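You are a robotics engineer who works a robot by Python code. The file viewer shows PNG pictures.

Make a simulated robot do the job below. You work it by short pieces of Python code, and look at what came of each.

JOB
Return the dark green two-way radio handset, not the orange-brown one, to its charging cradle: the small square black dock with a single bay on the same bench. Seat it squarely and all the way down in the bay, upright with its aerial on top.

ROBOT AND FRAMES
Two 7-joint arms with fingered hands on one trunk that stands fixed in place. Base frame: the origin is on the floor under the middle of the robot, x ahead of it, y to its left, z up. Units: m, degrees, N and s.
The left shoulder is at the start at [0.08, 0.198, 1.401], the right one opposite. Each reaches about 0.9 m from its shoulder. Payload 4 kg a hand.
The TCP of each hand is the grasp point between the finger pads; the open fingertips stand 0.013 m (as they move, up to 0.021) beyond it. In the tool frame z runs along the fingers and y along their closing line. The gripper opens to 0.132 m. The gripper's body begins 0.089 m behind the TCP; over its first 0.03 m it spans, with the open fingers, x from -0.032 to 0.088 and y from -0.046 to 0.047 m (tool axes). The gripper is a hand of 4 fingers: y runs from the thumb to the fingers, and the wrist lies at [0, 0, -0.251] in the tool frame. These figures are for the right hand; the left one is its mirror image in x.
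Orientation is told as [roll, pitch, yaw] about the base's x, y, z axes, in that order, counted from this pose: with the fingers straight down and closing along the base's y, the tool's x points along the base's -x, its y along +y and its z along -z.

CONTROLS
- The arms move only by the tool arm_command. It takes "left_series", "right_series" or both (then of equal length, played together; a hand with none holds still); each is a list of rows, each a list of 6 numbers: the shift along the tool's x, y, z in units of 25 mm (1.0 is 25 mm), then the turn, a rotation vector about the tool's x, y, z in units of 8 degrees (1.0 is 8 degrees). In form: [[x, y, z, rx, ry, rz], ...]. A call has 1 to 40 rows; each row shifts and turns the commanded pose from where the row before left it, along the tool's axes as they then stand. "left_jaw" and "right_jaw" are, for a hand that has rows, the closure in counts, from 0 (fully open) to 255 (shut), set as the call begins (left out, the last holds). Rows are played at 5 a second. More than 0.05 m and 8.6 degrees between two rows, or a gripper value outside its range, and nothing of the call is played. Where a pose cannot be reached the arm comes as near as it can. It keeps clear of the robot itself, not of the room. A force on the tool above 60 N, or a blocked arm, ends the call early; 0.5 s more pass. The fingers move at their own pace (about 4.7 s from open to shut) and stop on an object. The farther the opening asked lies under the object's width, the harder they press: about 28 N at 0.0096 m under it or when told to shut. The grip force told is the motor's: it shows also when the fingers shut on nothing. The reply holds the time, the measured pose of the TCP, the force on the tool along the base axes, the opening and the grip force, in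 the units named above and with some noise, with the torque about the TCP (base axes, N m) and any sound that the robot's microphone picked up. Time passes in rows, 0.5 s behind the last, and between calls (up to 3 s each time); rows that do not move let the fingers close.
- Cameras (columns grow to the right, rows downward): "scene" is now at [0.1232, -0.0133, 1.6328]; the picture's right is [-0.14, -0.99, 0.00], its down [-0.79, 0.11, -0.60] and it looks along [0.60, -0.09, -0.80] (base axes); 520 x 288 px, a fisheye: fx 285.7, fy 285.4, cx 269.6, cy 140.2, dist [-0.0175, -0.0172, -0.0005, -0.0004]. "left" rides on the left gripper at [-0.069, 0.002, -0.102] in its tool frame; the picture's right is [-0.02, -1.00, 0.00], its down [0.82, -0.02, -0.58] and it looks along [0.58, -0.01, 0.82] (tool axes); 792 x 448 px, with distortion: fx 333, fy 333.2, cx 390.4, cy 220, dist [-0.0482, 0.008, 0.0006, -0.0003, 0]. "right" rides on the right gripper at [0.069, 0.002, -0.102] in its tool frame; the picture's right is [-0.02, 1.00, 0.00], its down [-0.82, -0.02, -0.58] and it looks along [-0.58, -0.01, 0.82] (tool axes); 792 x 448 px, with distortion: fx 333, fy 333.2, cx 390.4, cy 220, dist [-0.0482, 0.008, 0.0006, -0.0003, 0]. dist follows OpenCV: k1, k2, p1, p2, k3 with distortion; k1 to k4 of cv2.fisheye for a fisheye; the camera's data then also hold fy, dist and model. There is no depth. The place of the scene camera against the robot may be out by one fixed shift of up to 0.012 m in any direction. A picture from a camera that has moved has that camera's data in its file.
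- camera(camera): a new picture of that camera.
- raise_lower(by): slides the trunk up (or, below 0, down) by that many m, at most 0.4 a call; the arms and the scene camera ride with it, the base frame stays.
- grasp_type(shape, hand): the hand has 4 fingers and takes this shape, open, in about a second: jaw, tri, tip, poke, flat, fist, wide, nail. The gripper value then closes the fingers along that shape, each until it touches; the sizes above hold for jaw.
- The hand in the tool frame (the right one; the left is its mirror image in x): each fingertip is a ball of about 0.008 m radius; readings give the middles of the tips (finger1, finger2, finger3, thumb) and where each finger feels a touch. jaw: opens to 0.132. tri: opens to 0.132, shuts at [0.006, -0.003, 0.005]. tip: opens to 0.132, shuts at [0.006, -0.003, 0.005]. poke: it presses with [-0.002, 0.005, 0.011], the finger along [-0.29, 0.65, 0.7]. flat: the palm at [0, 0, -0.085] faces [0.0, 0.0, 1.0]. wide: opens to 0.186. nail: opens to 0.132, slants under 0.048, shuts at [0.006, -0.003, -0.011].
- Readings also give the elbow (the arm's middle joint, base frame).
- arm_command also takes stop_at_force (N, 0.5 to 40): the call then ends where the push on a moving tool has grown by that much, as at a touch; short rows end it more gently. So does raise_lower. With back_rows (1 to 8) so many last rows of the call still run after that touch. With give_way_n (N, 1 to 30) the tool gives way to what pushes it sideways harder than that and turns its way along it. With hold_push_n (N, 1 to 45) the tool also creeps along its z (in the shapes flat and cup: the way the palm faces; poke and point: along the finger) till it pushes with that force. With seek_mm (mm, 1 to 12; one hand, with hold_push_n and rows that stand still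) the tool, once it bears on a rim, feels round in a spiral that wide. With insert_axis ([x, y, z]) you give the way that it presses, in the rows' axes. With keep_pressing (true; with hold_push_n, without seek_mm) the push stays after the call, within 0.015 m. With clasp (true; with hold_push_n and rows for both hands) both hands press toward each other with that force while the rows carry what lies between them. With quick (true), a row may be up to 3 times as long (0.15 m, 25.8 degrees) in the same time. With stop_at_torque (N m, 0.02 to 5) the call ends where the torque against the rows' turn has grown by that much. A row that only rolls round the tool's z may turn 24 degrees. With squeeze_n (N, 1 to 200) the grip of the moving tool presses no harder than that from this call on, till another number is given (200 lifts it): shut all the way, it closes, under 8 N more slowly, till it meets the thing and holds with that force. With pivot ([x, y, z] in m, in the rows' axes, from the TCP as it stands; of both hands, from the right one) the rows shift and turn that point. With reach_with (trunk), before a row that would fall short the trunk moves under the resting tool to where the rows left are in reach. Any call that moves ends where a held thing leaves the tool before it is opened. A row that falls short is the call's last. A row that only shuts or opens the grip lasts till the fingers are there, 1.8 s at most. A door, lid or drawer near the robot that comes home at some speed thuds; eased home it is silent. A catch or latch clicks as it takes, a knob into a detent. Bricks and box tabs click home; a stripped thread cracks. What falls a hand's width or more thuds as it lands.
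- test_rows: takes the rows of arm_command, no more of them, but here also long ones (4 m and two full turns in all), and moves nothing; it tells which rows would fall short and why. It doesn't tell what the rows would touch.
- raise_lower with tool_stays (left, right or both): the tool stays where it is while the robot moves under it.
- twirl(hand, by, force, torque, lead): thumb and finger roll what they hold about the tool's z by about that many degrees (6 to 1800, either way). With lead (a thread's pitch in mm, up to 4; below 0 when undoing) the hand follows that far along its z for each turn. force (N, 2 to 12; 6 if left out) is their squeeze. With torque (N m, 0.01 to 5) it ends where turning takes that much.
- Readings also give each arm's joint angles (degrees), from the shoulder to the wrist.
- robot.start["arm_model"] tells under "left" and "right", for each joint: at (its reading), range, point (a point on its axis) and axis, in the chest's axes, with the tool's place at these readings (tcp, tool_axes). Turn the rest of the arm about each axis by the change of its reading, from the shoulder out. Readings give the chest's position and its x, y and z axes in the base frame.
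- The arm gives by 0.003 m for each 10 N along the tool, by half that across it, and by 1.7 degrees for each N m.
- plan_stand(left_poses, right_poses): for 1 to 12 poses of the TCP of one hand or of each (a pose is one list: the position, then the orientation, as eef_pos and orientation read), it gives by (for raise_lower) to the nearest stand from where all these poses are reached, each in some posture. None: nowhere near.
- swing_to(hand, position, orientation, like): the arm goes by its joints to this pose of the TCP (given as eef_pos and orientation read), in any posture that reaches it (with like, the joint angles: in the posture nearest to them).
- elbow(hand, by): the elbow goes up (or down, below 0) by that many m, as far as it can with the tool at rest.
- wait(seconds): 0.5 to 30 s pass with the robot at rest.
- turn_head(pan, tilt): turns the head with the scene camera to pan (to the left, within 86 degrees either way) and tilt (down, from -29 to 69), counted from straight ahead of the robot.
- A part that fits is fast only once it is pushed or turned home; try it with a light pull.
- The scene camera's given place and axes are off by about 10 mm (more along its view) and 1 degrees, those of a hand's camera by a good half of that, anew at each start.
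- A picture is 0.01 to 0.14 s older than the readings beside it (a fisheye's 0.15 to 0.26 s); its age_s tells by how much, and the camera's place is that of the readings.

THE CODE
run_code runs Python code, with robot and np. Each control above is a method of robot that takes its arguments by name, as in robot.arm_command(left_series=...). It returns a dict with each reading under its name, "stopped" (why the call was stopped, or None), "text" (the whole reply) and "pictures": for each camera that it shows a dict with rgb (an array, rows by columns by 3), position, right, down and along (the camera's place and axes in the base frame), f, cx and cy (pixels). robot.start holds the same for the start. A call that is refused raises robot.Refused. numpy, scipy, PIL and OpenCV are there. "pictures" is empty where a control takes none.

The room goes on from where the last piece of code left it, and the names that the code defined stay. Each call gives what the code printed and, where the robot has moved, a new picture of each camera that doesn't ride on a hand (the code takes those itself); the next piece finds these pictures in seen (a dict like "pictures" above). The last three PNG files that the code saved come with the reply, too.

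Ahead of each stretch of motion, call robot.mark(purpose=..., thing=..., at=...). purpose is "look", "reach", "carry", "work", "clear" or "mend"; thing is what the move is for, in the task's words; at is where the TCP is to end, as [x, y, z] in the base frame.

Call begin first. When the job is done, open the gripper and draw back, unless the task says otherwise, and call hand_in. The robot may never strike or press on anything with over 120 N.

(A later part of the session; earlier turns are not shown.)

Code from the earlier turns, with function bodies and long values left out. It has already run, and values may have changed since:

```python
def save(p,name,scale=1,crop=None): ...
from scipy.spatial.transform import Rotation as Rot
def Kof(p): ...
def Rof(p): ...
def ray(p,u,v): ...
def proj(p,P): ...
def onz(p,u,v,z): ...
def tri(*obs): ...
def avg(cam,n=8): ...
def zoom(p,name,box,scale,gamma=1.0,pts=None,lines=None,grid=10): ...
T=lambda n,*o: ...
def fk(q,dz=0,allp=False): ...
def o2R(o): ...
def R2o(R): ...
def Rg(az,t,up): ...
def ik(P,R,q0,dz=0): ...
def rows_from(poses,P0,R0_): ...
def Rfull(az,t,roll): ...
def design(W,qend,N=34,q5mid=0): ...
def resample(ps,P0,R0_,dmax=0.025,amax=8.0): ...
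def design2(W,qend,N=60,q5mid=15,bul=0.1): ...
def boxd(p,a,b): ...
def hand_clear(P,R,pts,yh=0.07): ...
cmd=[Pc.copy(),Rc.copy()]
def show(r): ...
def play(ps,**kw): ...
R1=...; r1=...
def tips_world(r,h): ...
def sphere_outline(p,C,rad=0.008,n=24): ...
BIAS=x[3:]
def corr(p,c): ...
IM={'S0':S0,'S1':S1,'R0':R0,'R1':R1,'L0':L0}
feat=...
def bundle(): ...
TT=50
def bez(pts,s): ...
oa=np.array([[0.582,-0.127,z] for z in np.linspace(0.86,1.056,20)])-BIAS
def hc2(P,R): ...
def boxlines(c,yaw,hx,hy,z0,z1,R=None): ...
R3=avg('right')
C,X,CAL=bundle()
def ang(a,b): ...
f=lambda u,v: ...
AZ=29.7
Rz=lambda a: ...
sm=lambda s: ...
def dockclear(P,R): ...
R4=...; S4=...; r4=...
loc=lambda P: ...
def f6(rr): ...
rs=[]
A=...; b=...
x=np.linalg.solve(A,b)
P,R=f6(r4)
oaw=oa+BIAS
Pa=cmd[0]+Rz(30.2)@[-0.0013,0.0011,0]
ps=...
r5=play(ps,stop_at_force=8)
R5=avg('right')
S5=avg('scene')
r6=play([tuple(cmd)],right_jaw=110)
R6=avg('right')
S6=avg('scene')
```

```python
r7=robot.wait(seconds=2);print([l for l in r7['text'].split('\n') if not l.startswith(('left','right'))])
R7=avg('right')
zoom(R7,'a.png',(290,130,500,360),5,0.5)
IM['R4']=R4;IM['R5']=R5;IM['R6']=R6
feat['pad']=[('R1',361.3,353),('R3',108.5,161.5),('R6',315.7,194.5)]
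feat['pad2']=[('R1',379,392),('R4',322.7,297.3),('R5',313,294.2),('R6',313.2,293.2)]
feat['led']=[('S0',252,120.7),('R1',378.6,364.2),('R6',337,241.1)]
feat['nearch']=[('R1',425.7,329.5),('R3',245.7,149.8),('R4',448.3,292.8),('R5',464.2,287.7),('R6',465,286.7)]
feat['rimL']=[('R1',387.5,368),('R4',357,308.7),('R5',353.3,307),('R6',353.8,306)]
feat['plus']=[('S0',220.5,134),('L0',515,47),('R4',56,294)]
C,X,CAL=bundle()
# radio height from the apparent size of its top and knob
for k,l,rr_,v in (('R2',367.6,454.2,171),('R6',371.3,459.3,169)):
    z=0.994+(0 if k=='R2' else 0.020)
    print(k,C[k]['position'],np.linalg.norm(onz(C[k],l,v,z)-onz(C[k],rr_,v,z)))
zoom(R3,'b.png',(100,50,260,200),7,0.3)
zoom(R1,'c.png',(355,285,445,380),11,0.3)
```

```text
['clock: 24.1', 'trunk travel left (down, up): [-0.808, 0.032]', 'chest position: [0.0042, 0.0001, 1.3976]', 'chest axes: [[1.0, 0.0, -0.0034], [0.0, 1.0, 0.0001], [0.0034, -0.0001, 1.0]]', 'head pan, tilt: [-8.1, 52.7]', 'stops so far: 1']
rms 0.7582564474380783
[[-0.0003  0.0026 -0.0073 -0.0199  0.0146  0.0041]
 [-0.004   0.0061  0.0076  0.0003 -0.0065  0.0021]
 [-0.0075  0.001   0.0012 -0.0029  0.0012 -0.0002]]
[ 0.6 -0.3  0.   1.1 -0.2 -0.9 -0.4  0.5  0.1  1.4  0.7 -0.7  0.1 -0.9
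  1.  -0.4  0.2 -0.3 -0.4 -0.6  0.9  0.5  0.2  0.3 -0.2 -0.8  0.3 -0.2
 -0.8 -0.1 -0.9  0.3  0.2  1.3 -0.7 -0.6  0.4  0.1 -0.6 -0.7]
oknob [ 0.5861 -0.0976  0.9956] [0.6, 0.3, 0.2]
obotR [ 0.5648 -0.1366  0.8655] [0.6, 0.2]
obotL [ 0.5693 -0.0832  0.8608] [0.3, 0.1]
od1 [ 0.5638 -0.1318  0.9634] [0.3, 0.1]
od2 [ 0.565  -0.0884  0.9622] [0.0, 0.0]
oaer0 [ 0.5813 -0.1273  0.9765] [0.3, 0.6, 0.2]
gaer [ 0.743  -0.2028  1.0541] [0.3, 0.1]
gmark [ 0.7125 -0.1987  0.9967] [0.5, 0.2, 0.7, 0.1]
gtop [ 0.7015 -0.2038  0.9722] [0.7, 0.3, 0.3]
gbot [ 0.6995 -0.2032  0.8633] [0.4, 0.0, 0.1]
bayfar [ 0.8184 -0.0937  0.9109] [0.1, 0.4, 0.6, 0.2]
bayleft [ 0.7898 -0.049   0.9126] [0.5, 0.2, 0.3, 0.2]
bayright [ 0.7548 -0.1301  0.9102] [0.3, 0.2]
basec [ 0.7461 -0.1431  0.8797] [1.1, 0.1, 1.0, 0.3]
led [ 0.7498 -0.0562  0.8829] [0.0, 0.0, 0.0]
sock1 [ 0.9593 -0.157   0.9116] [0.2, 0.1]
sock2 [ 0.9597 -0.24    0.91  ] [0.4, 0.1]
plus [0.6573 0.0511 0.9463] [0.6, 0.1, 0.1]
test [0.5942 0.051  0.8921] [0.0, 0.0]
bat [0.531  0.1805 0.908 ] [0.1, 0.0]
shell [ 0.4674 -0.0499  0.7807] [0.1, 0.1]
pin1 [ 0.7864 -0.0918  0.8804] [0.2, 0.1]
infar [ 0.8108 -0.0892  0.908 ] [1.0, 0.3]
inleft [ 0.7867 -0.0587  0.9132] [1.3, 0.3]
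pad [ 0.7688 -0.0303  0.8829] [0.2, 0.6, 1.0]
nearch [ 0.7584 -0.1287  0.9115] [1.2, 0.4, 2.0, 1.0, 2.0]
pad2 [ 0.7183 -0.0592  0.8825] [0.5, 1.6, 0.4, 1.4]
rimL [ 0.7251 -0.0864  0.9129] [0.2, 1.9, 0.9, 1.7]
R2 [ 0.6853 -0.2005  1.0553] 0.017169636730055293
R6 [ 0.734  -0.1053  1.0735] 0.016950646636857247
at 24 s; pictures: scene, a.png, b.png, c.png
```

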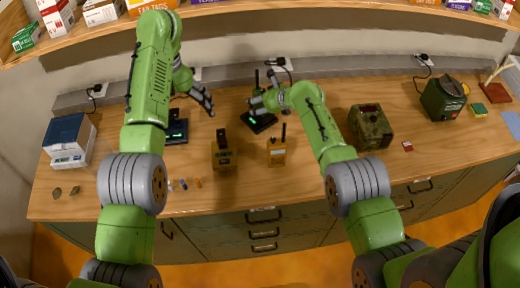

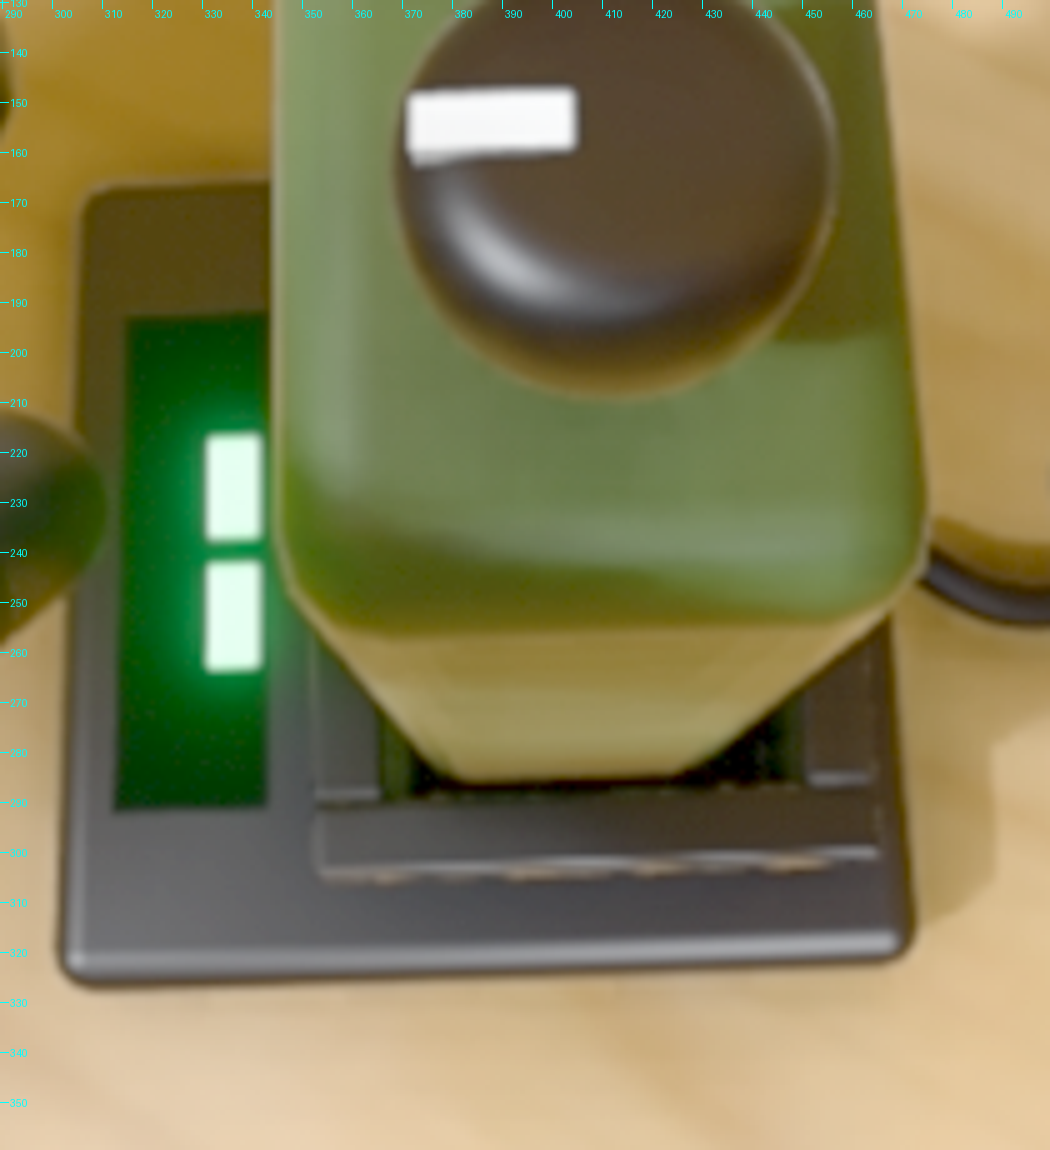

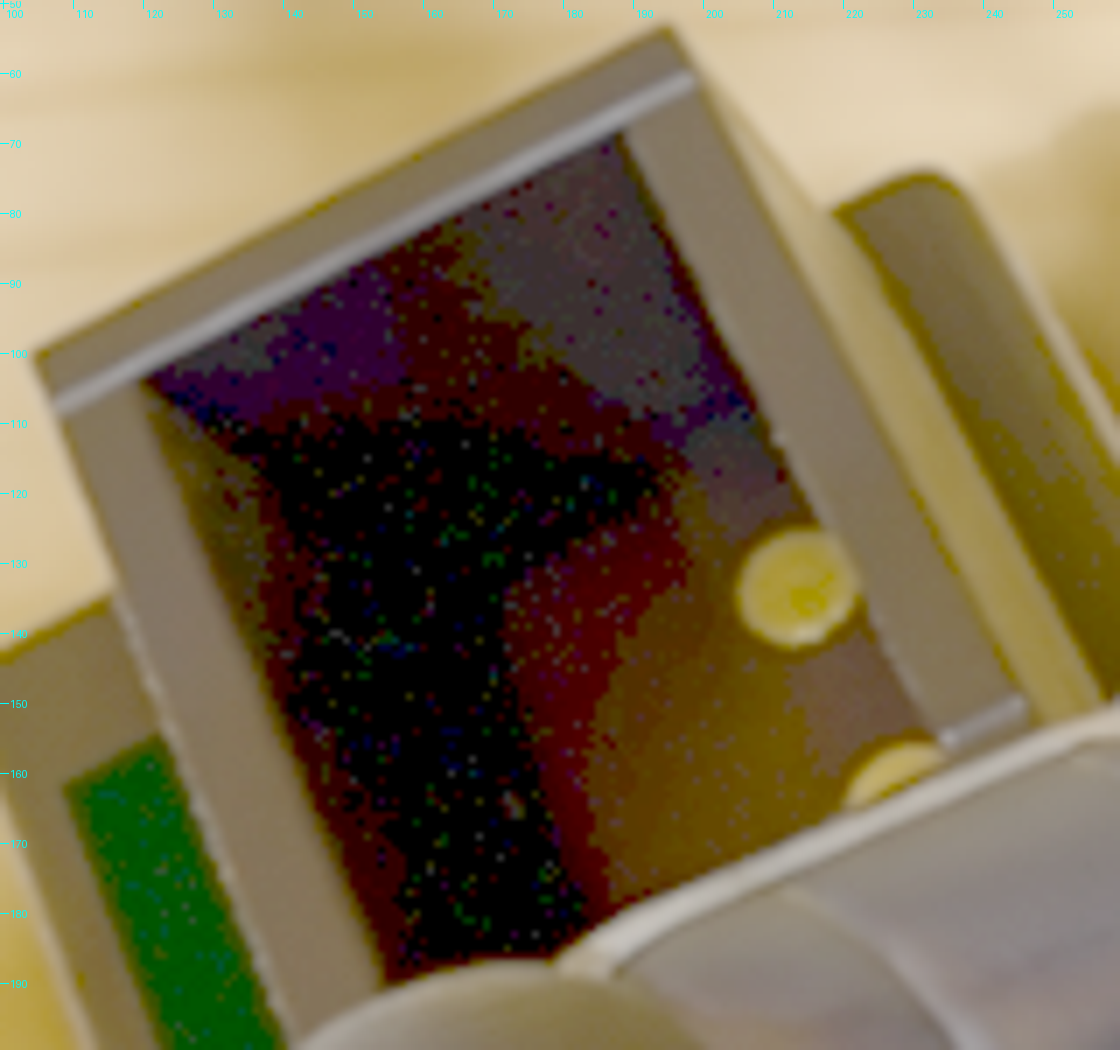

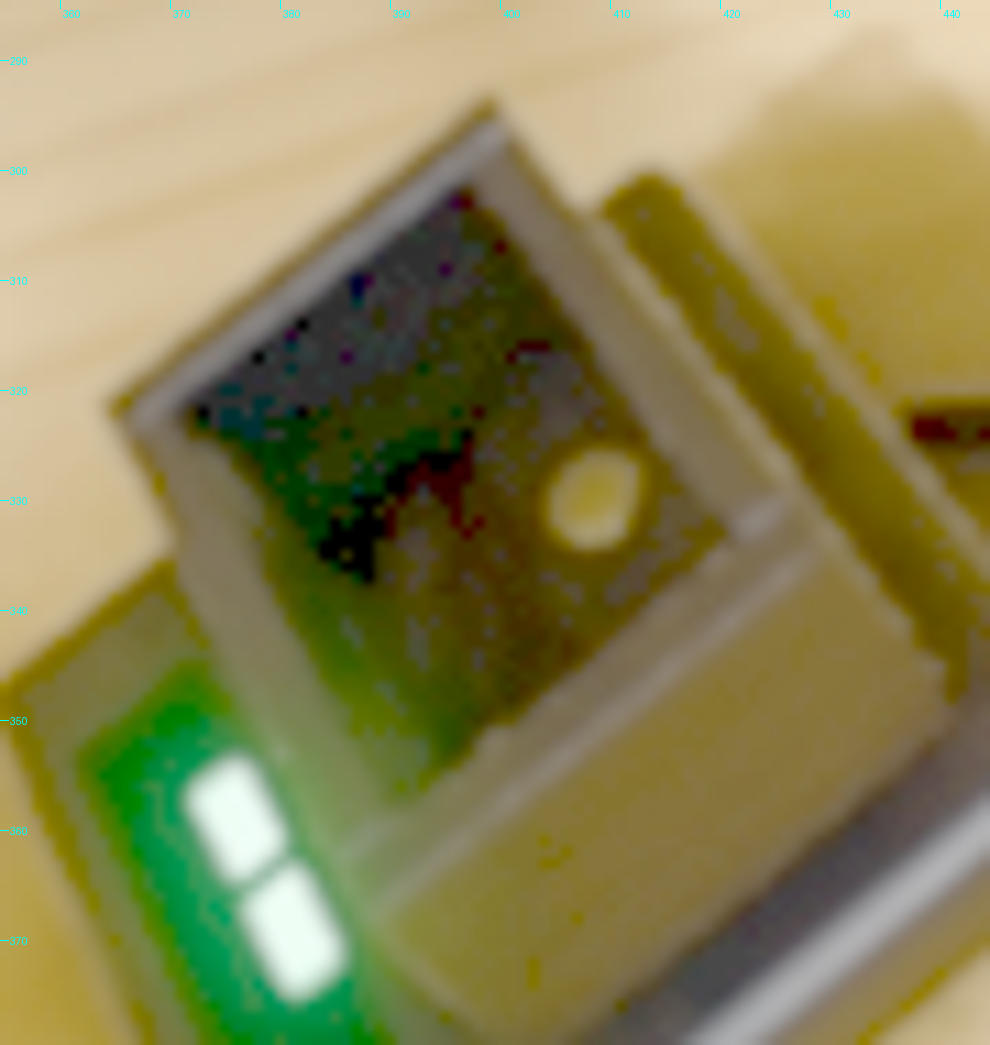

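```python
cs=C['S1']
print('camo bottom',onz(cs,372,149.5,.862),onz(cs,388,147,.862),onz(cs,348,116,.862))
for z in (.92,.95): print('camo top',z,[onz(cs,u,v,z)[:2] for u,v in ((351,105),(378,103),(393,133),(365,138))])
print('card',onz(cs,407,146,.862),'edge',[onz(cs,u,v,.862)[:2] for u,v in ((280,197),(335,191),(400,180))])
camo=np.array([[x,y,z] for x in np.linspace(.55,.73,8) for y in np.linspace(-.54,-.39,7) for z in (.9,.95)])
ob=np.array([[x,y,z] for x in (.565,.6) for y in (-.138,-.11,-.08) for z in np.linspace(.87,.976,5)])
obs=np.vstack([oaw,ob])
def segd(a,b,pts):
    d=b-a;t=np.clip((pts-a)@d/(d@d),0,1);return np.linalg.norm(pts-a-np.outer(t,d),axis=1).min()
qd=np.array(r7['right_joint angles']);D=np.array([0.7672,-0.0895,0.9645])
def track(poses,q):
    out=[]
    for P,R in poses:
        q,e=ik(P,R,q);out.append((q,e))
    return out
T2=45
for spot in ([0.53,-0.28],[0.56,-0.28],[0.52,-0.32],[0.62,-0.28]):
  for az1 in (65,80,95):
    S=np.r_[spot,0.944]
    key=[(D+[0,0,.06],Rg(30,50,1)),(S+[0,0,.08],Rg(az1,50,1)),(S,Rg(az1,50,1)),(S+[0,0,.07],Rg(az1,0,1)),(S,Rg(az1,-T2,1))]
    q=qd;P0,R0_=D,Rg(30,50,1);res=[]
    for k in key:
        tr=track(resample([k],P0,R0_,0.06,15),q);q=tr[-1][0];P0,R0_=k
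        pp=fk(q,allp=True)
        res.append((np.round(q).astype(int).tolist(),round(max(e for _,e in tr)),round(hand_clear(*k,obs,.058),3),round(hand_clear(*k,camo,.058),3),round(segd(pp[4],pp[5],obs)-.045,3)))
    print(spot,az1)
    for x in res[2:]: print('    ',*x)
```

```text
camo bottom [ 0.5822 -0.4479  0.862 ] [ 0.5826 -0.5135  0.862 ] [ 0.74   -0.4091  0.862 ]
camo top 0.92 [array([ 0.7419, -0.408 ]), array([ 0.7403, -0.5184]), array([ 0.5998, -0.519 ]), array([ 0.5946, -0.4073])]
camo top 0.95 [array([ 0.7157, -0.3914]), array([ 0.7142, -0.4972]), array([ 0.5796, -0.4978]), array([ 0.5746, -0.3907])]
card [ 0.5744 -0.5935  0.862 ] edge [array([ 0.4624, -0.104 ]), array([ 0.454 , -0.2735]), array([ 0.449 , -0.5067])]
[0.53, -0.28] 65
     [35, -4, 69, 15, 85, -111, 22] 0 0.105 0.02 0.306
     [10, -7, 89, 18, 44, -125, 58] 0 0.078 0.069 0.219
     [-9, 25, 45, 6, 9, -128, 80] 0 0.0 0.051 0.025
[0.53, -0.28] 80
     [33, 13, 55, 8, 87, -122, 17] 0 0.108 0.026 0.297
     [10, -7, 85, 24, 46, -128, 46] 0 0.078 0.079 0.219
     [-11, 8, 56, 18, 1, -123, 63] 0 0.0 0.061 0.027
[0.53, -0.28] 95
     [30, 32, 32, 12, 90, -134, 15] 0 0.1 0.032 0.281
     [10, -4, 70, 43, 54, -141, 39] 0 0.071 0.088 0.215
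     [-12, -2, 48, 48, -4, -120, 44] 0 0.0 0.072 0.052
[0.56, -0.28] 65
     [33, 5, 62, 12, 84, -108, 21] 0 0.093 0.02 0.293
     [10, 3, 82, 14, 42, -122, 58] 0 0.068 0.069 0.213
     [-8, 40, 27, 6, 6, -124, 79] 0 0.0 0.05 0.033
[0.56, -0.28] 80
     [31, 24, 44, 7, 86, -118, 15] 0 0.102 0.025 0.287
     [10, 3, 77, 21, 45, -127, 45] 0 0.073 0.079 0.211
     [-10, 19, 46, 16, -1, -121, 62] 0 0.0 0.062 0.025
[0.56, -0.28] 95
     [29, 49, 10, 13, 86, -128, 9] 0 0.1 0.03 0.275
     [10, 7, 58, 45, 56, -142, 41] 0 0.07 0.085 0.204
     [-12, 8, 36, 49, -4, -120, 43] 0 0.0 0.069 0.034
[0.52, -0.32] 65
     [40, 2, 65, 12, 86, -115, 20] 0 0.146 0.0 0.336
     [16, -7, 88, 20, 44, -126, 54] 0 0.115 0.046 0.245
     [-4, 19, 51, 9, 6, -127, 74] 0 0.013 0.012 0.029
[0.52, -0.32] 80
     [37, 19, 49, 8, 88, -126, 16] 0 0.149 0.001 0.327
     [16, -7, 81, 30, 48, -132, 43] 0 0.114 0.05 0.243
     [-6, 3, 56, 27, -1, -122, 57] 0 0.013 0.022 0.03
[0.52, -0.32] 95
     [35, 39, 22, 14, 90, -137, 13] 0 0.139 0.007 0.311
     [16, -2, 64, 50, 58, -146, 38] 0 0.106 0.057 0.238
     [-7, -3, 41, 59, -5, -119, 37] 0 0.018 0.033 0.058
[0.62, -0.28] 65
     [29, 25, 42, 9, 82, -101, 18] 0 0.084 0.023 0.272
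     [9, 24, 62, 8, 39, -117, 55] 0 0.073 0.069 0.205
     [-7, 66, -12, 19, 2, -117, 75] 25 0.031 0.05 0.056
[0.62, -0.28] 80
     [28, 59, -5, 16, 82, -110, 8] 0 0.094 0.026 0.272
     [9, 28, 34, 45, 52, -138, 54] 0 0.067 0.079 0.187
     [-9, 53, 0, 24, -4, -115, 61] 0 0.0 0.062 0.036
[0.62, -0.28] 95
     [26, 65, -12, 19, 81, -118, 5] 31 0.105 0.028 0.263
     [9, 32, 22, 56, 57, -143, 43] 0 0.074 0.083 0.182
     [-10, 34, 5, 52, -6, -116, 42] 0 0.0 0.066 0.023
at 24 s; pictures: none, as the robot has not moved
```

```python
cmd[:]=[np.array([Pa[0],Pa[1],0.9635]),Rg(AZ,TT,1)]
robot.mark(purpose='work',thing='dark green two-way radio handset, all the way down in the bay',at=cmd[0].tolist())
r8=play([tuple(cmd)],right_jaw=255);show(r8)
if r8['right_gripper_force']<25: r8=play([tuple(cmd)]);show(r8)
ps=[(cmd[0]-[0,0,d],cmd[1]) for d in np.arange(1,9)*0.0011]
r9=play(ps,stop_at_force=17);print(r9['text'])
R9=avg('right');S9=avg('scene')
zoom(R9,'a.png',(290,130,500,360),5,0.5)
zoom(S9,'c.png',(220,50,380,190),7,0.7)
```

```text
stopped None
clock 26.6
right_eef_pos [0.7682, -0.0898, 0.9643]
right_orientation [0.3, 49.8, -150.2]
right_wrist_force [-0.3, 1.2, 0.0]
right_torque [-0.02, -0.02, 0.0]
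right_gripper_width 0.03
right_gripper_force 27.7
right_joint angles [-1.4, 17.4, 51.3, 12.5, 46.2, -46.2, 55.4]
left_eef_pos [0.6223, 0.1314, 1.103]
chest position [0.0045, 0.0002, 1.3976]
clock: 28.4
left_eef_pos: [0.6199, 0.1316, 1.1029]
left_orientation: [0.0, 0.0, 0.0]
left_wrist_force: [-0.4, 0.2, -0.5]
left_torque: [0.02, 0.0, 0.01]
left_gripper_width: 0.1318
left_gripper_force: 0.0
left_shape: jaw
left_fingertips: [[-0.0177, 0.0741, 0.0048], [0.0176, 0.0745, 0.0053], [0.0183, -0.0742, 0.0048], [-0.0186, -0.0734, 0.0049]]
left_joint angles: [-7.0, 28.0, 55.7, 30.4, 117.1, 151.3, -145.9]
left_elbow: [0.3302, 0.167, 1.2644]
right_eef_pos: [0.7675, -0.0915, 0.9633]
right_orientation: [0.7, 50.4, -149.9]
right_wrist_force: [-2.9, 0.1, 10.1]
right_torque: [-0.02, 0.06, -0.01]
right_gripper_width: 0.0301
right_gripper_force: 28.1
right_shape: jaw
right_fingertips: [[0.0177, 0.022, 0.0054], [-0.0182, 0.0218, 0.0045], [-0.0183, -0.0214, 0.0038], [0.0194, -0.0201, 0.0042]]
right_touch: [[0.0176, 0.0173, 0.0051], [-0.0184, 0.0171, 0.0042], [-0.018, -0.0173, 0.0036], [0.0194, -0.0172, 0.0039]]
right_joint angles: [-1.5, 18.1, 49.9, 13.3, 46.2, -45.9, 55.1]
right_elbow: [0.2991, -0.1899, 1.2038]
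right joints allow a turn about the tool's z of: [120.0, -240.0]
trunk travel left (down, up): [-0.808, 0.032]
chest position: [0.0022, -0.0009, 1.3939]
chest axes: [[1.0, 0.0, -0.0013], [0.0, 1.0, 0.0], [0.0013, 0.0, 1.0]]
head pan, tilt: [-8.1, 52.7]
stops so far: 1
at 28 s; pictures: scene, a.png, c.png
```

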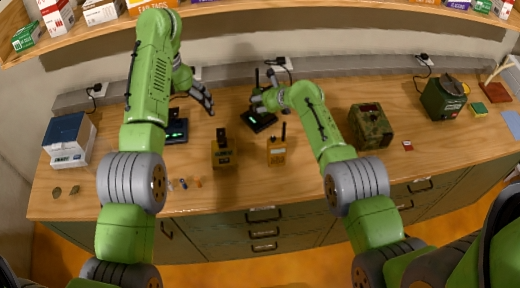

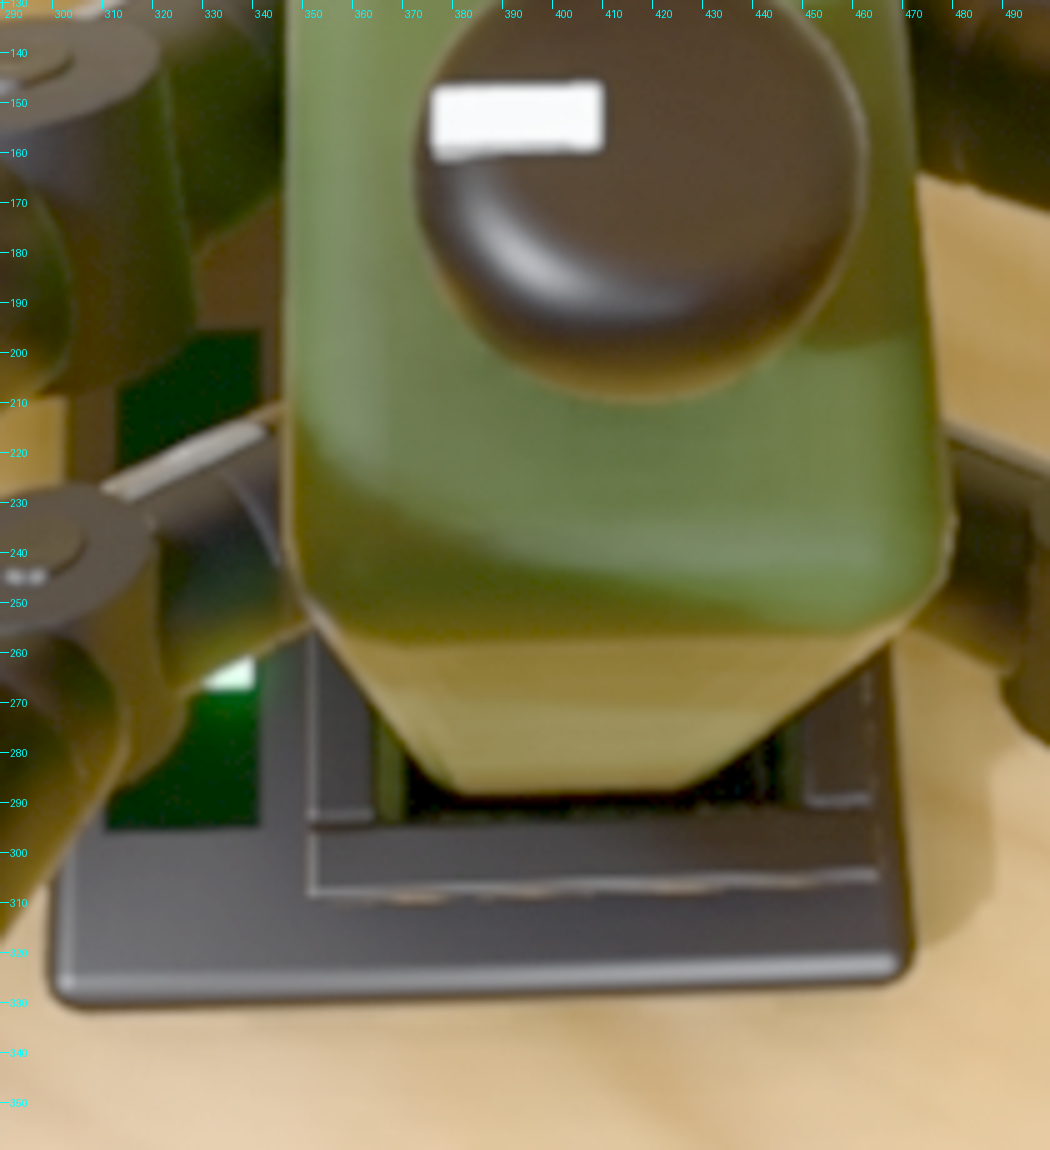

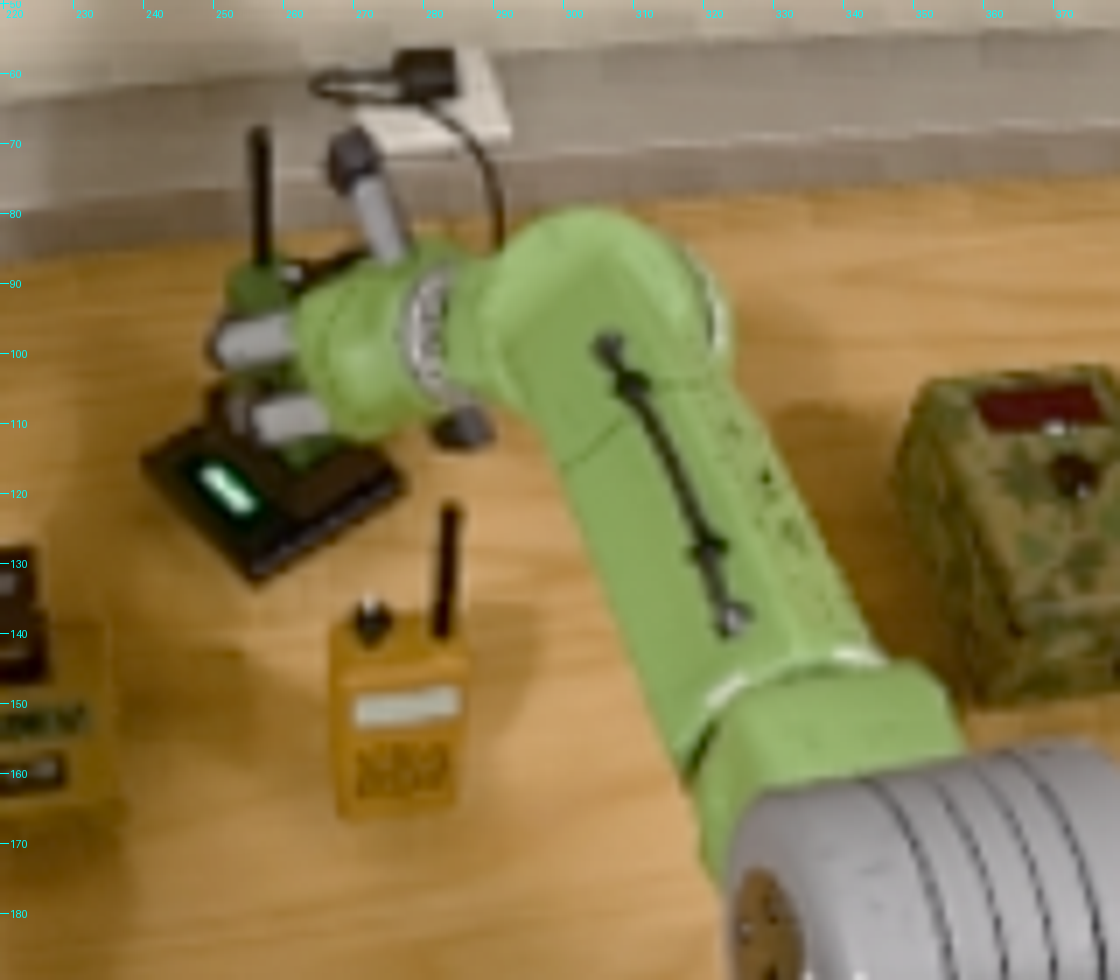

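```python
camo=np.array([[x,y,z] for x in np.linspace(.578,.745,12) for y in np.linspace(-.52,-.395,10) for z in (.87,.9,.92,.943)])
def hclear(P,R,pts,yh=0.058):
    q=(np.array(pts)-P)@R
    cyl=np.hypot(np.maximum(0,np.hypot(q[:,0],q[:,1])-.047),np.maximum(0,np.maximum(-.30-q[:,2],q[:,2]+.13)))
    return min(boxd(q,[-.032,-yh,-.089],[.032,yh,.014]).min(),boxd(q,[-.04,-.047,-.14],[.04,.047,-.085]).min(),boxd(q,[0,-.025,-.135],[.095,.025,-.087]).min(),cyl.min())
def rclear(P,az,pts):
    q=(np.array(pts)-P)@Rz(az);return boxd(q,[-.033,-.018,-.082],[.033,.018,.112]).min()
AZ1=92;SP=np.array([0.52,-0.335,0.9435]);T2=45
top=np.array([Pa[0],Pa[1],1.003])
def path1(n=60):
    out=[(cmd[0]+(top-cmd[0])*s,AZ,TT) for s in np.linspace(0,1,6)[1:]]
    e=SP+[0,0,0.012]
    for s in np.arange(1,n+1)/n:
        out.append((bez([top,top+[0,0,.04],[0.72,-0.27,1.02],[0.56,-0.33,1.03],e+[0,0,.06],e],s),AZ+(AZ1-AZ)*sm((s-0.15)/0.75),TT))
    return out
G2=SP+Rz(AZ1)@[0.0065,0,0]
def path2(n=60):
    out=[]
    for s in np.arange(1,n+1)/n:
        t=TT+(-T2-TT)*sm((s-0.08)/0.88)
        h=0.066*(np.sin(np.pi/2*min(1,s/0.33)) if s<0.55 else 1-sm((s-.55)/.45))
        out.append((SP+(G2-SP)*s+[0,0,h],AZ1,t))
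    return out
H2=np.array([Pa[0],Pa[1],1.003])
def path3(n=60):
    out=[]
    for s in np.arange(1,n+1)/n:
        out.append((bez([G2,G2+[0,0,.07],[0.62,-0.37,1.05],[0.76,-0.27,1.03],H2+[0,-0.01,.035],H2],s),AZ1+(AZ+180-AZ1)*sm((s-0.04)/0.9),-T2))
    return out
toP=lambda L:[(P,Rg(a,t,1)) for P,a,t in L]
q=np.array(r9['right_joint angles'])
aer=np.array([SP+Rz(AZ1)@[0.021,0,z] for z in np.linspace(.03,.112,12)]+[SP+Rz(AZ1)@[-0.01,0,.053]])
for nm,L in (('1',path1()),('2',path2()),('3',path3())):
    print(nm)
    for i,(P,a,t) in enumerate(L):
        if i%2: continue
        R=Rg(a,t,1);q,e=ik(P,R,q)
        if i%4==0:
            pp=fk(q,allp=True);qa=(aer-P)@R
            print(np.round(P,3),round(a),round(t),np.round(q).astype(int),round(e),'or',round(min(hclear(P,R,obs),segd(pp[4],pp[5],obs)-.047),3),round(rclear(P,a,obs),3),'camo',round(hclear(P,R,camo),3),round(rclear(P,a,camo),3),('aer %.3f'%(boxd(qa,[-.04,-.05,-.3],[.095,.05,-.085]).min()-.005)) if nm=='2' else '')
allp=toP(path1())[4::6]+toP(path2())[5::6]+toP(path3())[3::4]+[(H2-[0,0,.045],Rg(AZ+180,-T2,1))]
print(len(allp),robot.test_rows(right_series=rows_from(allp,*cmd))['text'])
```

```text
1
[ 0.768 -0.091  0.964] 30 50 [ -1  20  48  13  47 -46  54] 0 or 0.028 0.131 camo 0.213 0.272 
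[ 0.768 -0.091  1.003] 30 50 [ -1  17  56  13  45 -51  60] 0 or 0.049 0.131 camo 0.229 0.272 
[ 0.765 -0.098  1.014] 30 50 [  0  15  59  13  46 -53  61] 0 or 0.048 0.128 camo 0.228 0.265 
[ 0.758 -0.116  1.021] 30 50 [  2  12  62  14  47 -56  60] 0 or 0.046 0.121 camo 0.215 0.247 
[ 0.746 -0.141  1.024] 30 50 [  5   9  66  16  51 -60  58] 0 or 0.053 0.108 camo 0.195 0.221 
[ 0.728 -0.17   1.026] 34 50 [  9   6  68  17  57 -66  53] 0 or 0.06 0.097 camo 0.17 0.191 
[ 0.707 -0.2    1.027] 39 50 [ 15   5  68  17  65 -75  47] 0 or 0.067 0.098 camo 0.145 0.16 
[ 0.682 -0.229  1.026] 46 50 [ 20   7  67  15  72 -85  41] 0 or 0.069 0.104 camo 0.122 0.13 
[ 0.655 -0.255  1.025] 54 50 [ 25  11  65  13  79 -96  35] 0 or 0.082 0.1 camo 0.103 0.102 
[ 0.628 -0.278  1.022] 62 50 [  29   16   61    9   84 -107   31] 0 or 0.097 0.106 camo 0.089 0.079 
[ 0.601 -0.297  1.019] 70 50 [  32   22   56    5   88 -117   27] 0 or 0.123 0.122 camo 0.078 0.061 
[ 0.577 -0.312  1.014] 78 50 [  33   28   51    2   90 -125   23] 0 or 0.146 0.138 camo 0.069 0.048 
[ 0.557 -0.322  1.008] 84 50 [  35   32   45    2   92 -132   21] 0 or 0.16 0.151 camo 0.061 0.039 
[ 0.54  -0.329  0.999] 89 50 [  35   35   41    2   93 -136   19] 0 or 0.165 0.158 camo 0.053 0.039 
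[ 0.529 -0.333  0.988] 92 50 [  36   37   38    3   92 -138   17] 0 or 0.165 0.163 camo 0.043 0.043 
[ 0.522 -0.335  0.974] 92 50 [  36   36   35    4   91 -137   15] 0 or 0.164 0.165 camo 0.031 0.046 
[ 0.52  -0.335  0.956] 92 50 [  36   38   29    7   89 -135   12] 0 or 0.164 0.166 camo 0.017 0.048 
2
[ 0.52  -0.335  0.949] 92 50 [  36   39   26    8   88 -134   11] 0 or 0.164 0.166 camo 0.012 0.048 aer 0.027
[ 0.52  -0.334  0.969] 92 50 [  36   36   35    5   90 -137   14] 0 or 0.164 0.165 camo 0.028 0.048 aer 0.040
[ 0.52  -0.334  0.987] 92 48 [  36   32   44    2   91 -139   17] 0 or 0.165 0.165 camo 0.043 0.048 aer 0.049
[ 0.52  -0.334  1.   ] 92 44 [  35   26   54    3   89 -139   20] 0 or 0.165 0.164 camo 0.053 0.049 aer 0.054
[ 0.52  -0.333  1.008] 92 37 [  33   19   63    6   85 -139   23] 0 or 0.164 0.164 camo 0.058 0.049 aer 0.054
[ 0.52  -0.333  1.01 ] 92 29 [  30   12   70   12   78 -138   25] 0 or 0.162 0.164 camo 0.058 0.049 aer 0.049
[ 0.52  -0.332  1.01 ] 92 19 [  26    5   74   19   69 -136   27] 0 or 0.161 0.163 camo 0.058 0.049 aer 0.042
[ 0.52  -0.332  1.01 ] 92 8 [  21   -1   77   27   58 -134   29] 0 or 0.14 0.163 camo 0.06 0.05 aer 0.037
[ 0.52  -0.331  1.01 ] 92 -2 [  16   -6   78   34   46 -132   30] 0 or 0.118 0.162 camo 0.063 0.05 aer 0.033
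[ 0.52  -0.331  1.006] 92 -13 [  10   -9   76   39   34 -129   31] 0 or 0.101 0.162 camo 0.064 0.05 aer 0.028
[ 0.52  -0.331  0.996] 92 -23 [   5  -11   72   43   21 -125   32] 0 or 0.081 0.161 camo 0.061 0.051 aer 0.018
[ 0.52  -0.33   0.982] 92 -31 [   0  -11   68   44   10 -121   34] 0 or 0.066 0.161 camo 0.054 0.051 aer 0.009
[ 0.52  -0.33   0.967] 92 -38 [  -3  -10   64   43    1 -118   37] 0 or 0.056 0.161 camo 0.047 0.051 aer 0.002
[ 0.52  -0.329  0.955] 92 -43 [  -5   -9   60   41   -5 -116   39] 0 or 0.041 0.16 camo 0.042 0.051 aer 0.009
[ 0.52  -0.329  0.946] 92 -45 [  -6   -8   58   40   -7 -114   40] 0 or 0.038 0.16 camo 0.039 0.052 aer 0.012
3
[ 0.52  -0.329  0.949] 92 -45 [  -6   -8   59   40   -7 -115   40] 0 or 0.037 0.16 camo 0.041 0.052 
[ 0.526 -0.33   0.97 ] 93 -45 [  -6   -8   61   41   -6 -117   38] 0 or 0.042 0.16 camo 0.053 0.046 
[ 0.54  -0.332  0.988] 97 -45 [  -5   -8   62   43   -7 -115   32] 0 or 0.053 0.16 camo 0.065 0.036 
[ 0.56  -0.332  1.002] 104 -45 [  -5   -9   63   45   -9 -110   23] 0 or 0.056 0.158 camo 0.074 0.032 
[ 0.584 -0.328  1.014] 113 -45 [  -4  -10   63   48  -10 -103   11] 0 or 0.058 0.153 camo 0.078 0.029 
[ 0.61  -0.32   1.022] 124 -45 [ -3 -10  63  50 -10 -95  -3] 0 or 0.061 0.144 camo 0.074 0.039 
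[ 0.638 -0.305  1.027] 137 -45 [ -2 -10  63  52  -7 -86 -19] 0 or 0.066 0.134 camo 0.077 0.054 
[ 0.666 -0.286  1.031] 150 -45 [  0  -9  62  52  -1 -78 -35] 0 or 0.069 0.125 camo 0.086 0.077 
[ 0.692 -0.261  1.032] 163 -45 [  1  -6  61  51   7 -73 -52] 0 or 0.067 0.117 camo 0.1 0.107 
[ 0.715 -0.233  1.032] 175 -45 [  2  -2  58  48  17 -70 -68] 0 or 0.064 0.112 camo 0.12 0.141 
[ 0.734 -0.202  1.031] 186 -45 [  3   4  54  45  27 -69 -82] 0 or 0.062 0.111 camo 0.145 0.172 
[ 0.749 -0.17   1.028] 196 -45 [  3  10  50  41  34 -69 -93] 0 or 0.061 0.115 camo 0.174 0.198 
[ 0.759 -0.14   1.024] 204 -45 [   2   15   46   38   40  -69 -101] 0 or 0.058 0.121 camo 0.195 0.225 
[ 0.765 -0.115  1.019] 208 -45 [   0   20   42   35   42  -68 -105] 0 or 0.051 0.127 camo 0.208 0.249 
[ 0.767 -0.097  1.011] 210 -45 [  -1   21   40   34   42  -66 -107] 0 or 0.043 0.13 camo 0.218 0.266 
37 every row is in reach
right fingertips at the last pose, as now bent (base frame): [[0.748, -0.075, 0.942], [0.77, -0.063, 0.968], [0.791, -0.1, 0.968], [0.768, -0.113, 0.942]]
at 28 s; pictures: scene
```

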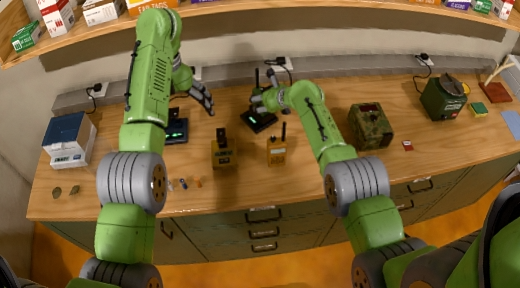

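```python
AZ1=87;SP=np.array([0.515,-0.322,0.9435]);T2=48
G2=SP+Rz(AZ1)@[0.0075,0,0]
def path2(n=60):
    out=[]
    for s in np.arange(1,n+1)/n:
        t=TT+(-T2-TT)*sm((s-0.02)/0.88)
        out.append((bez([SP,SP+Rz(AZ1)@[-0.005,0,.06],G2+Rz(AZ1)@[0.02,0,.095],G2],s),AZ1,t))
    return out
q=np.array(r9['right_joint angles'])
aer=np.array([SP+Rz(AZ1)@[0.021,0,z] for z in np.linspace(.03,.112,12)]+[SP+Rz(AZ1)@[-0.01,0,.053]])
for nm,L in (('1',path1()),('2',path2()),('3',path3())):
    M=[]
    for i,(P,a,t) in enumerate(L):
        R=Rg(a,t,1)
        if i%3==0: q,e=ik(P,R,q)
        pp=fk(q,allp=True);qa=(aer-P)@R
        M.append([-e,min(hclear(P,R,obs),segd(pp[4],pp[5],obs)-.047),rclear(P,a,obs),hclear(P,R,camo),rclear(P,a,camo),boxd(qa,[-.04,-.05,-.3],[.095,.05,-.085]).min()-.005])
    print(nm,np.min(M,0))
    if nm=='2': print(np.round(np.array(M)[::3,-1],3))
Rt3=Rg(0,50,1)
print(np.round([dockclear(*x) for x in toP(path1())[4:25]],3))
allp=toP(path1())[4::6]+toP(path2())[5::6]+toP(path3())[3::4]+[(H2-[0,0,.045],Rg(AZ+180,-T2,1))]
print(len(allp),robot.test_rows(right_series=rows_from(allp,*cmd))['text'])
L=toP(path1());ps=L[:5]+resample(L[5:55],*L[4],0.024,5)+resample(L[55:],*L[54],0.012,5)
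print(len(ps),robot.test_rows(right_series=rows_from(ps,*cmd))['text'])
```

```text
1 [-0.0001  0.0284  0.0954  0.024   0.0467  0.0268]
2 [-0.0002  0.0197  0.1411  0.0176  0.0606  0.0181]
[0.026 0.031 0.032 0.032 0.031 0.029 0.027 0.026 0.025 0.025 0.025 0.026
 0.027 0.028 0.028 0.027 0.025 0.023 0.022 0.02 ]
3 [-0.0002  0.0208  0.11    0.0504  0.0377  0.0155]
[0.012 0.015 0.018 0.02  0.022 0.024 0.026 0.028 0.029 0.03  0.031 0.032
 0.033 0.034 0.034 0.035 0.036 0.04  0.045 0.052 0.059]
37 every row is in reach
right fingertips at the last pose, as now bent (base frame): [[0.749, -0.075, 0.941], [0.769, -0.063, 0.968], [0.79, -0.101, 0.969], [0.769, -0.113, 0.941]]
25 every row is in reach
right fingertips at the last pose, as now bent (base frame): [[0.537, -0.306, 0.966], [0.535, -0.33, 0.939], [0.492, -0.328, 0.939], [0.494, -0.304, 0.967]]
at 28 s; pictures: scene
```

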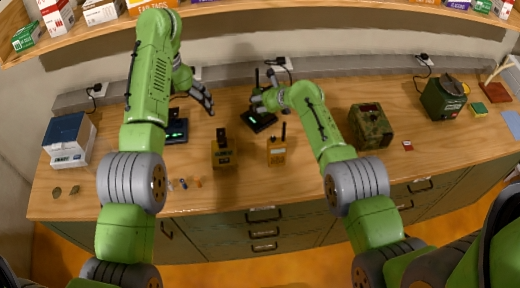

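```python
robot.mark(purpose='mend',thing='dark green two-way radio handset',at=SP.tolist())
r10=play(ps);show(r10)
if not r10['stopped']:
    ps=[(cmd[0]-[0,0,d],cmd[1]) for d in (0.004,0.008,0.011,0.013,0.015,0.0165,0.018,0.0195)]
    r11=play(ps,stop_at_force=3.5);show(r11)
R11=avg('right');S11=avg('scene')
zoom(R11,'a.png',(0,0,792,448),2,0.6,grid=50)
zoom(S11,'c.png',(220,70,520,260),4,0.7,grid=20)
```

```text
stopped None
clock 34.4
right_eef_pos [0.5134, -0.3208, 0.9543]
right_orientation [0.1, 49.9, -93.1]
right_wrist_force [0.3, 0.1, -2.1]
right_torque [0.02, -0.01, 0.01]
right_gripper_width 0.03
right_gripper_force 27.1
right_joint angles [36.9, 21.9, 50.7, 4.4, 90.6, -133.3, 16.3]
left_eef_pos [0.6237, 0.1293, 1.1027]
chest position [0.0045, -0.0028, 1.3943]
stopped stopped in row 6 (right hand): the force on the tool changed by as much as was asked; the commanded pose now lies on the row's line, as far along as the tool got
clock 36.2
right_eef_pos [0.5141, -0.3213, 0.9425]
right_orientation [0.1, 49.9, -93.1]
right_wrist_force [0.3, -1.3, -1.2]
right_torque [0.05, 0.02, -0.03]
right_gripper_width 0.0301
right_gripper_force 27.7
right_joint angles [36.9, 22.8, 47.4, 6.4, 90.2, -132.8, 15.7]
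left_eef_pos [0.624, 0.1292, 1.1026]
chest position [0.0051, -0.002, 1.3913]
at 36 s; pictures: scene, a.png, c.png
```

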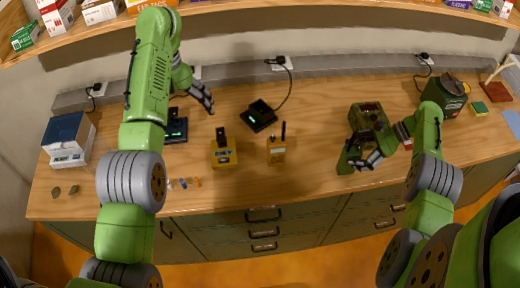

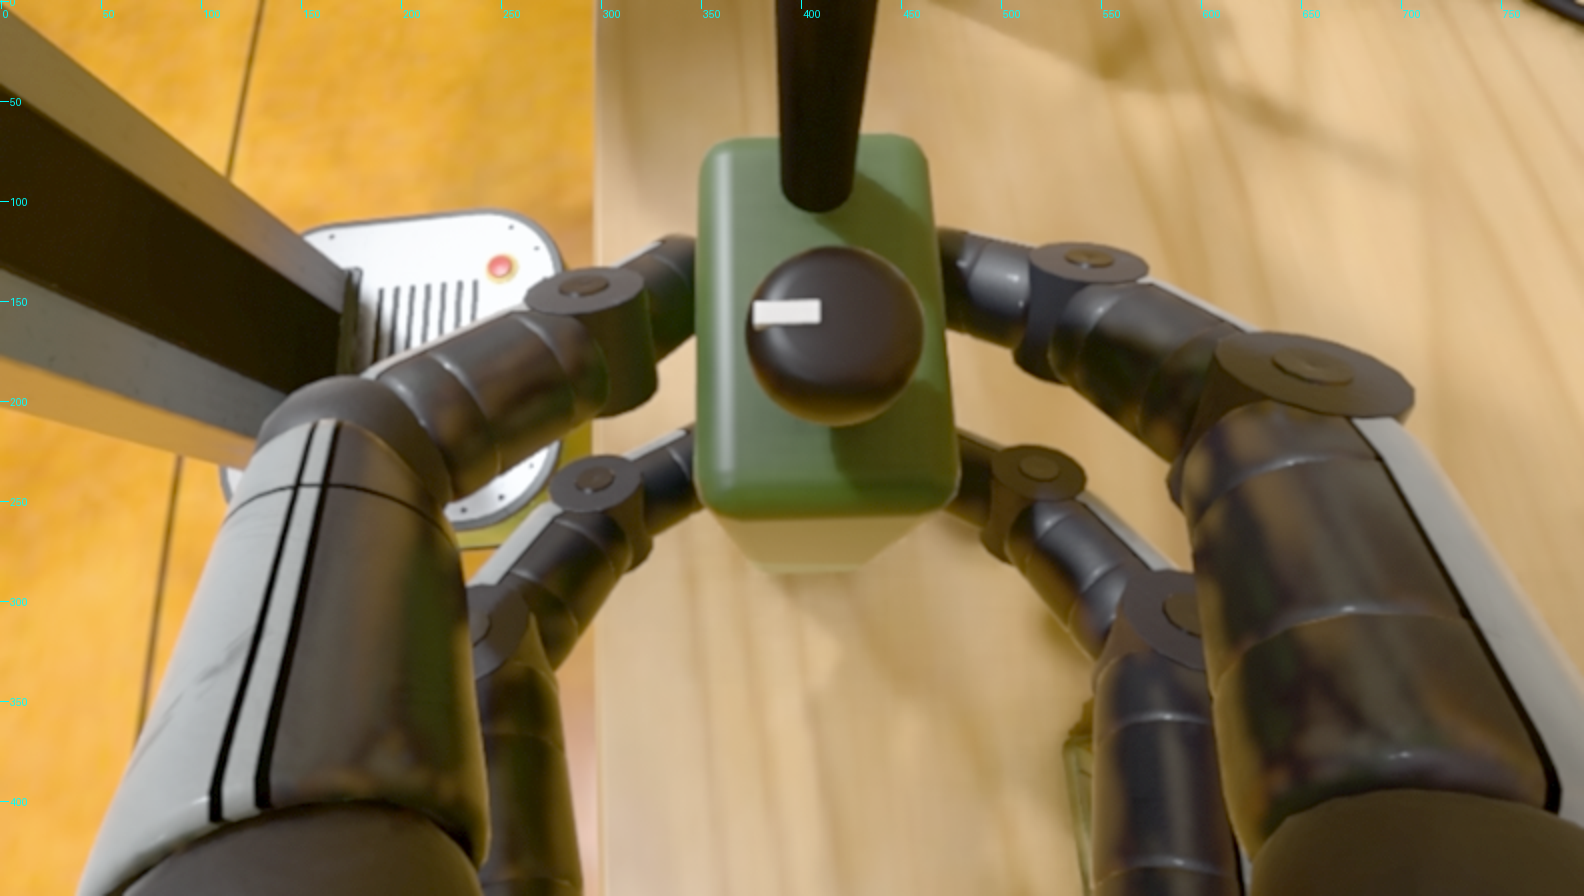

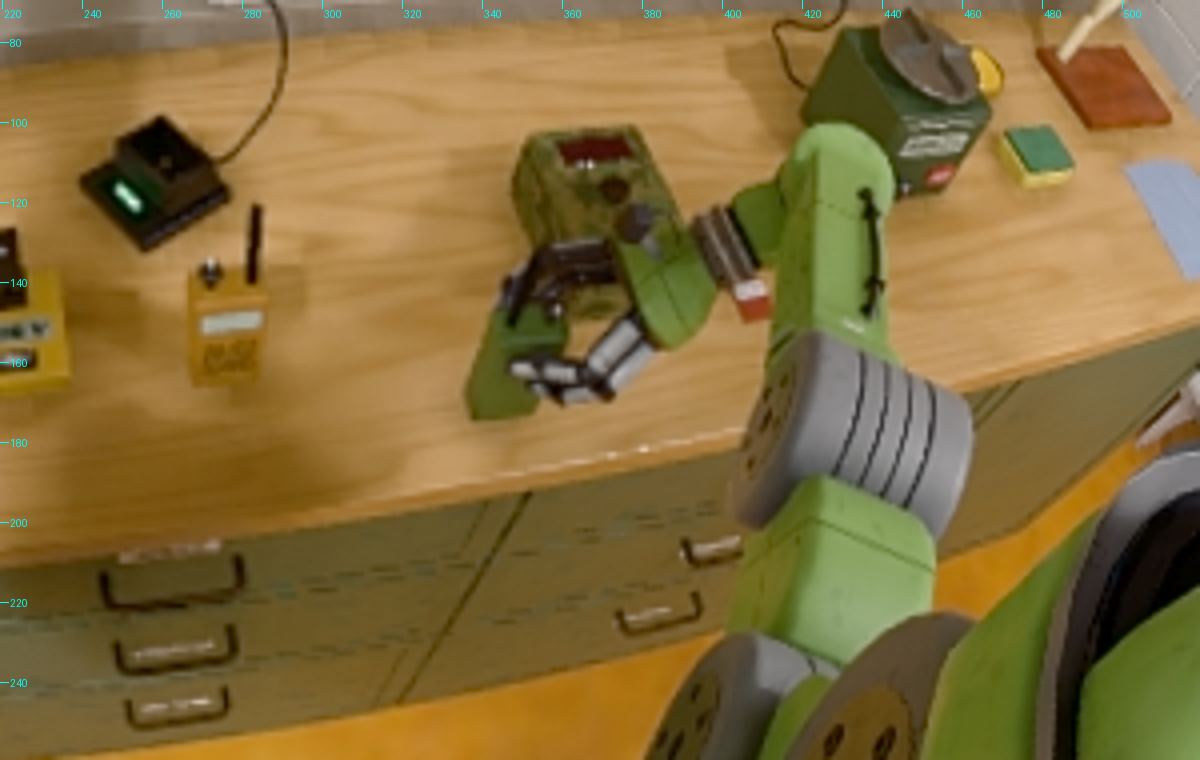

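```python
cmd[:]=[np.array([SP[0],SP[1],0.943]),Rg(AZ1,TT,1)]
L=toP(path2());ps=resample(L,*cmd,0.011,6)
t=robot.test_rows(right_series=rows_from(ps,*cmd))['text'];print(len(ps),t)
if t.startswith('every'):
    robot.mark(purpose='mend',thing='dark green two-way radio handset',at=G2.tolist())
    r12=play([tuple(cmd)],right_jaw=95);show(r12)
    R12=avg('right',4)
    if r12['right_gripper_width']>0.07:
        r13=play(ps);show(r13)
        R13=avg('right');S13=avg('scene')
        zoom(R12,'b.png',(200,0,600,448),2,0.6,grid=50)
        zoom(R13,'a.png',(0,0,792,448),2,0.6,grid=50)
        zoom(S13,'c.png',(220,70,520,260),4,0.7,grid=20)
```

```text
21 every row is in reach
right fingertips at the last pose, as now bent (base frame): [[0.537, -0.306, 0.926], [0.535, -0.329, 0.953], [0.492, -0.327, 0.953], [0.494, -0.302, 0.926]]
stopped None
clock 37.8
right_eef_pos [0.5142, -0.3188, 0.9433]
right_orientation [0.2, 49.9, -93.1]
right_wrist_force [-0.1, -0.8, -0.1]
right_torque [0.0, -0.01, -0.02]
right_gripper_width 0.08
right_gripper_force 0.1
right_joint angles [36.8, 22.6, 47.5, 6.4, 90.2, -132.6, 15.7]
left_eef_pos [0.6235, 0.1295, 1.1028]
chest position [0.0046, -0.0017, 1.3913]
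stopped None
clock 43.1
right_eef_pos [0.514, -0.3133, 0.943]
right_orientation [0.0, -48.1, -93.1]
right_wrist_force [-0.1, -0.5, -0.6]
right_torque [-0.01, 0.0, -0.03]
right_gripper_width 0.0801
right_gripper_force 0.0
right_joint angles [-9.1, -5.4, 61.8, 31.0, -6.2, -120.1, 51.3]
left_eef_pos [0.6227, 0.1313, 1.1027]
chest position [0.0043, 0.0003, 1.3921]
at 43 s; pictures: scene, b.png, a.png, c.png
```

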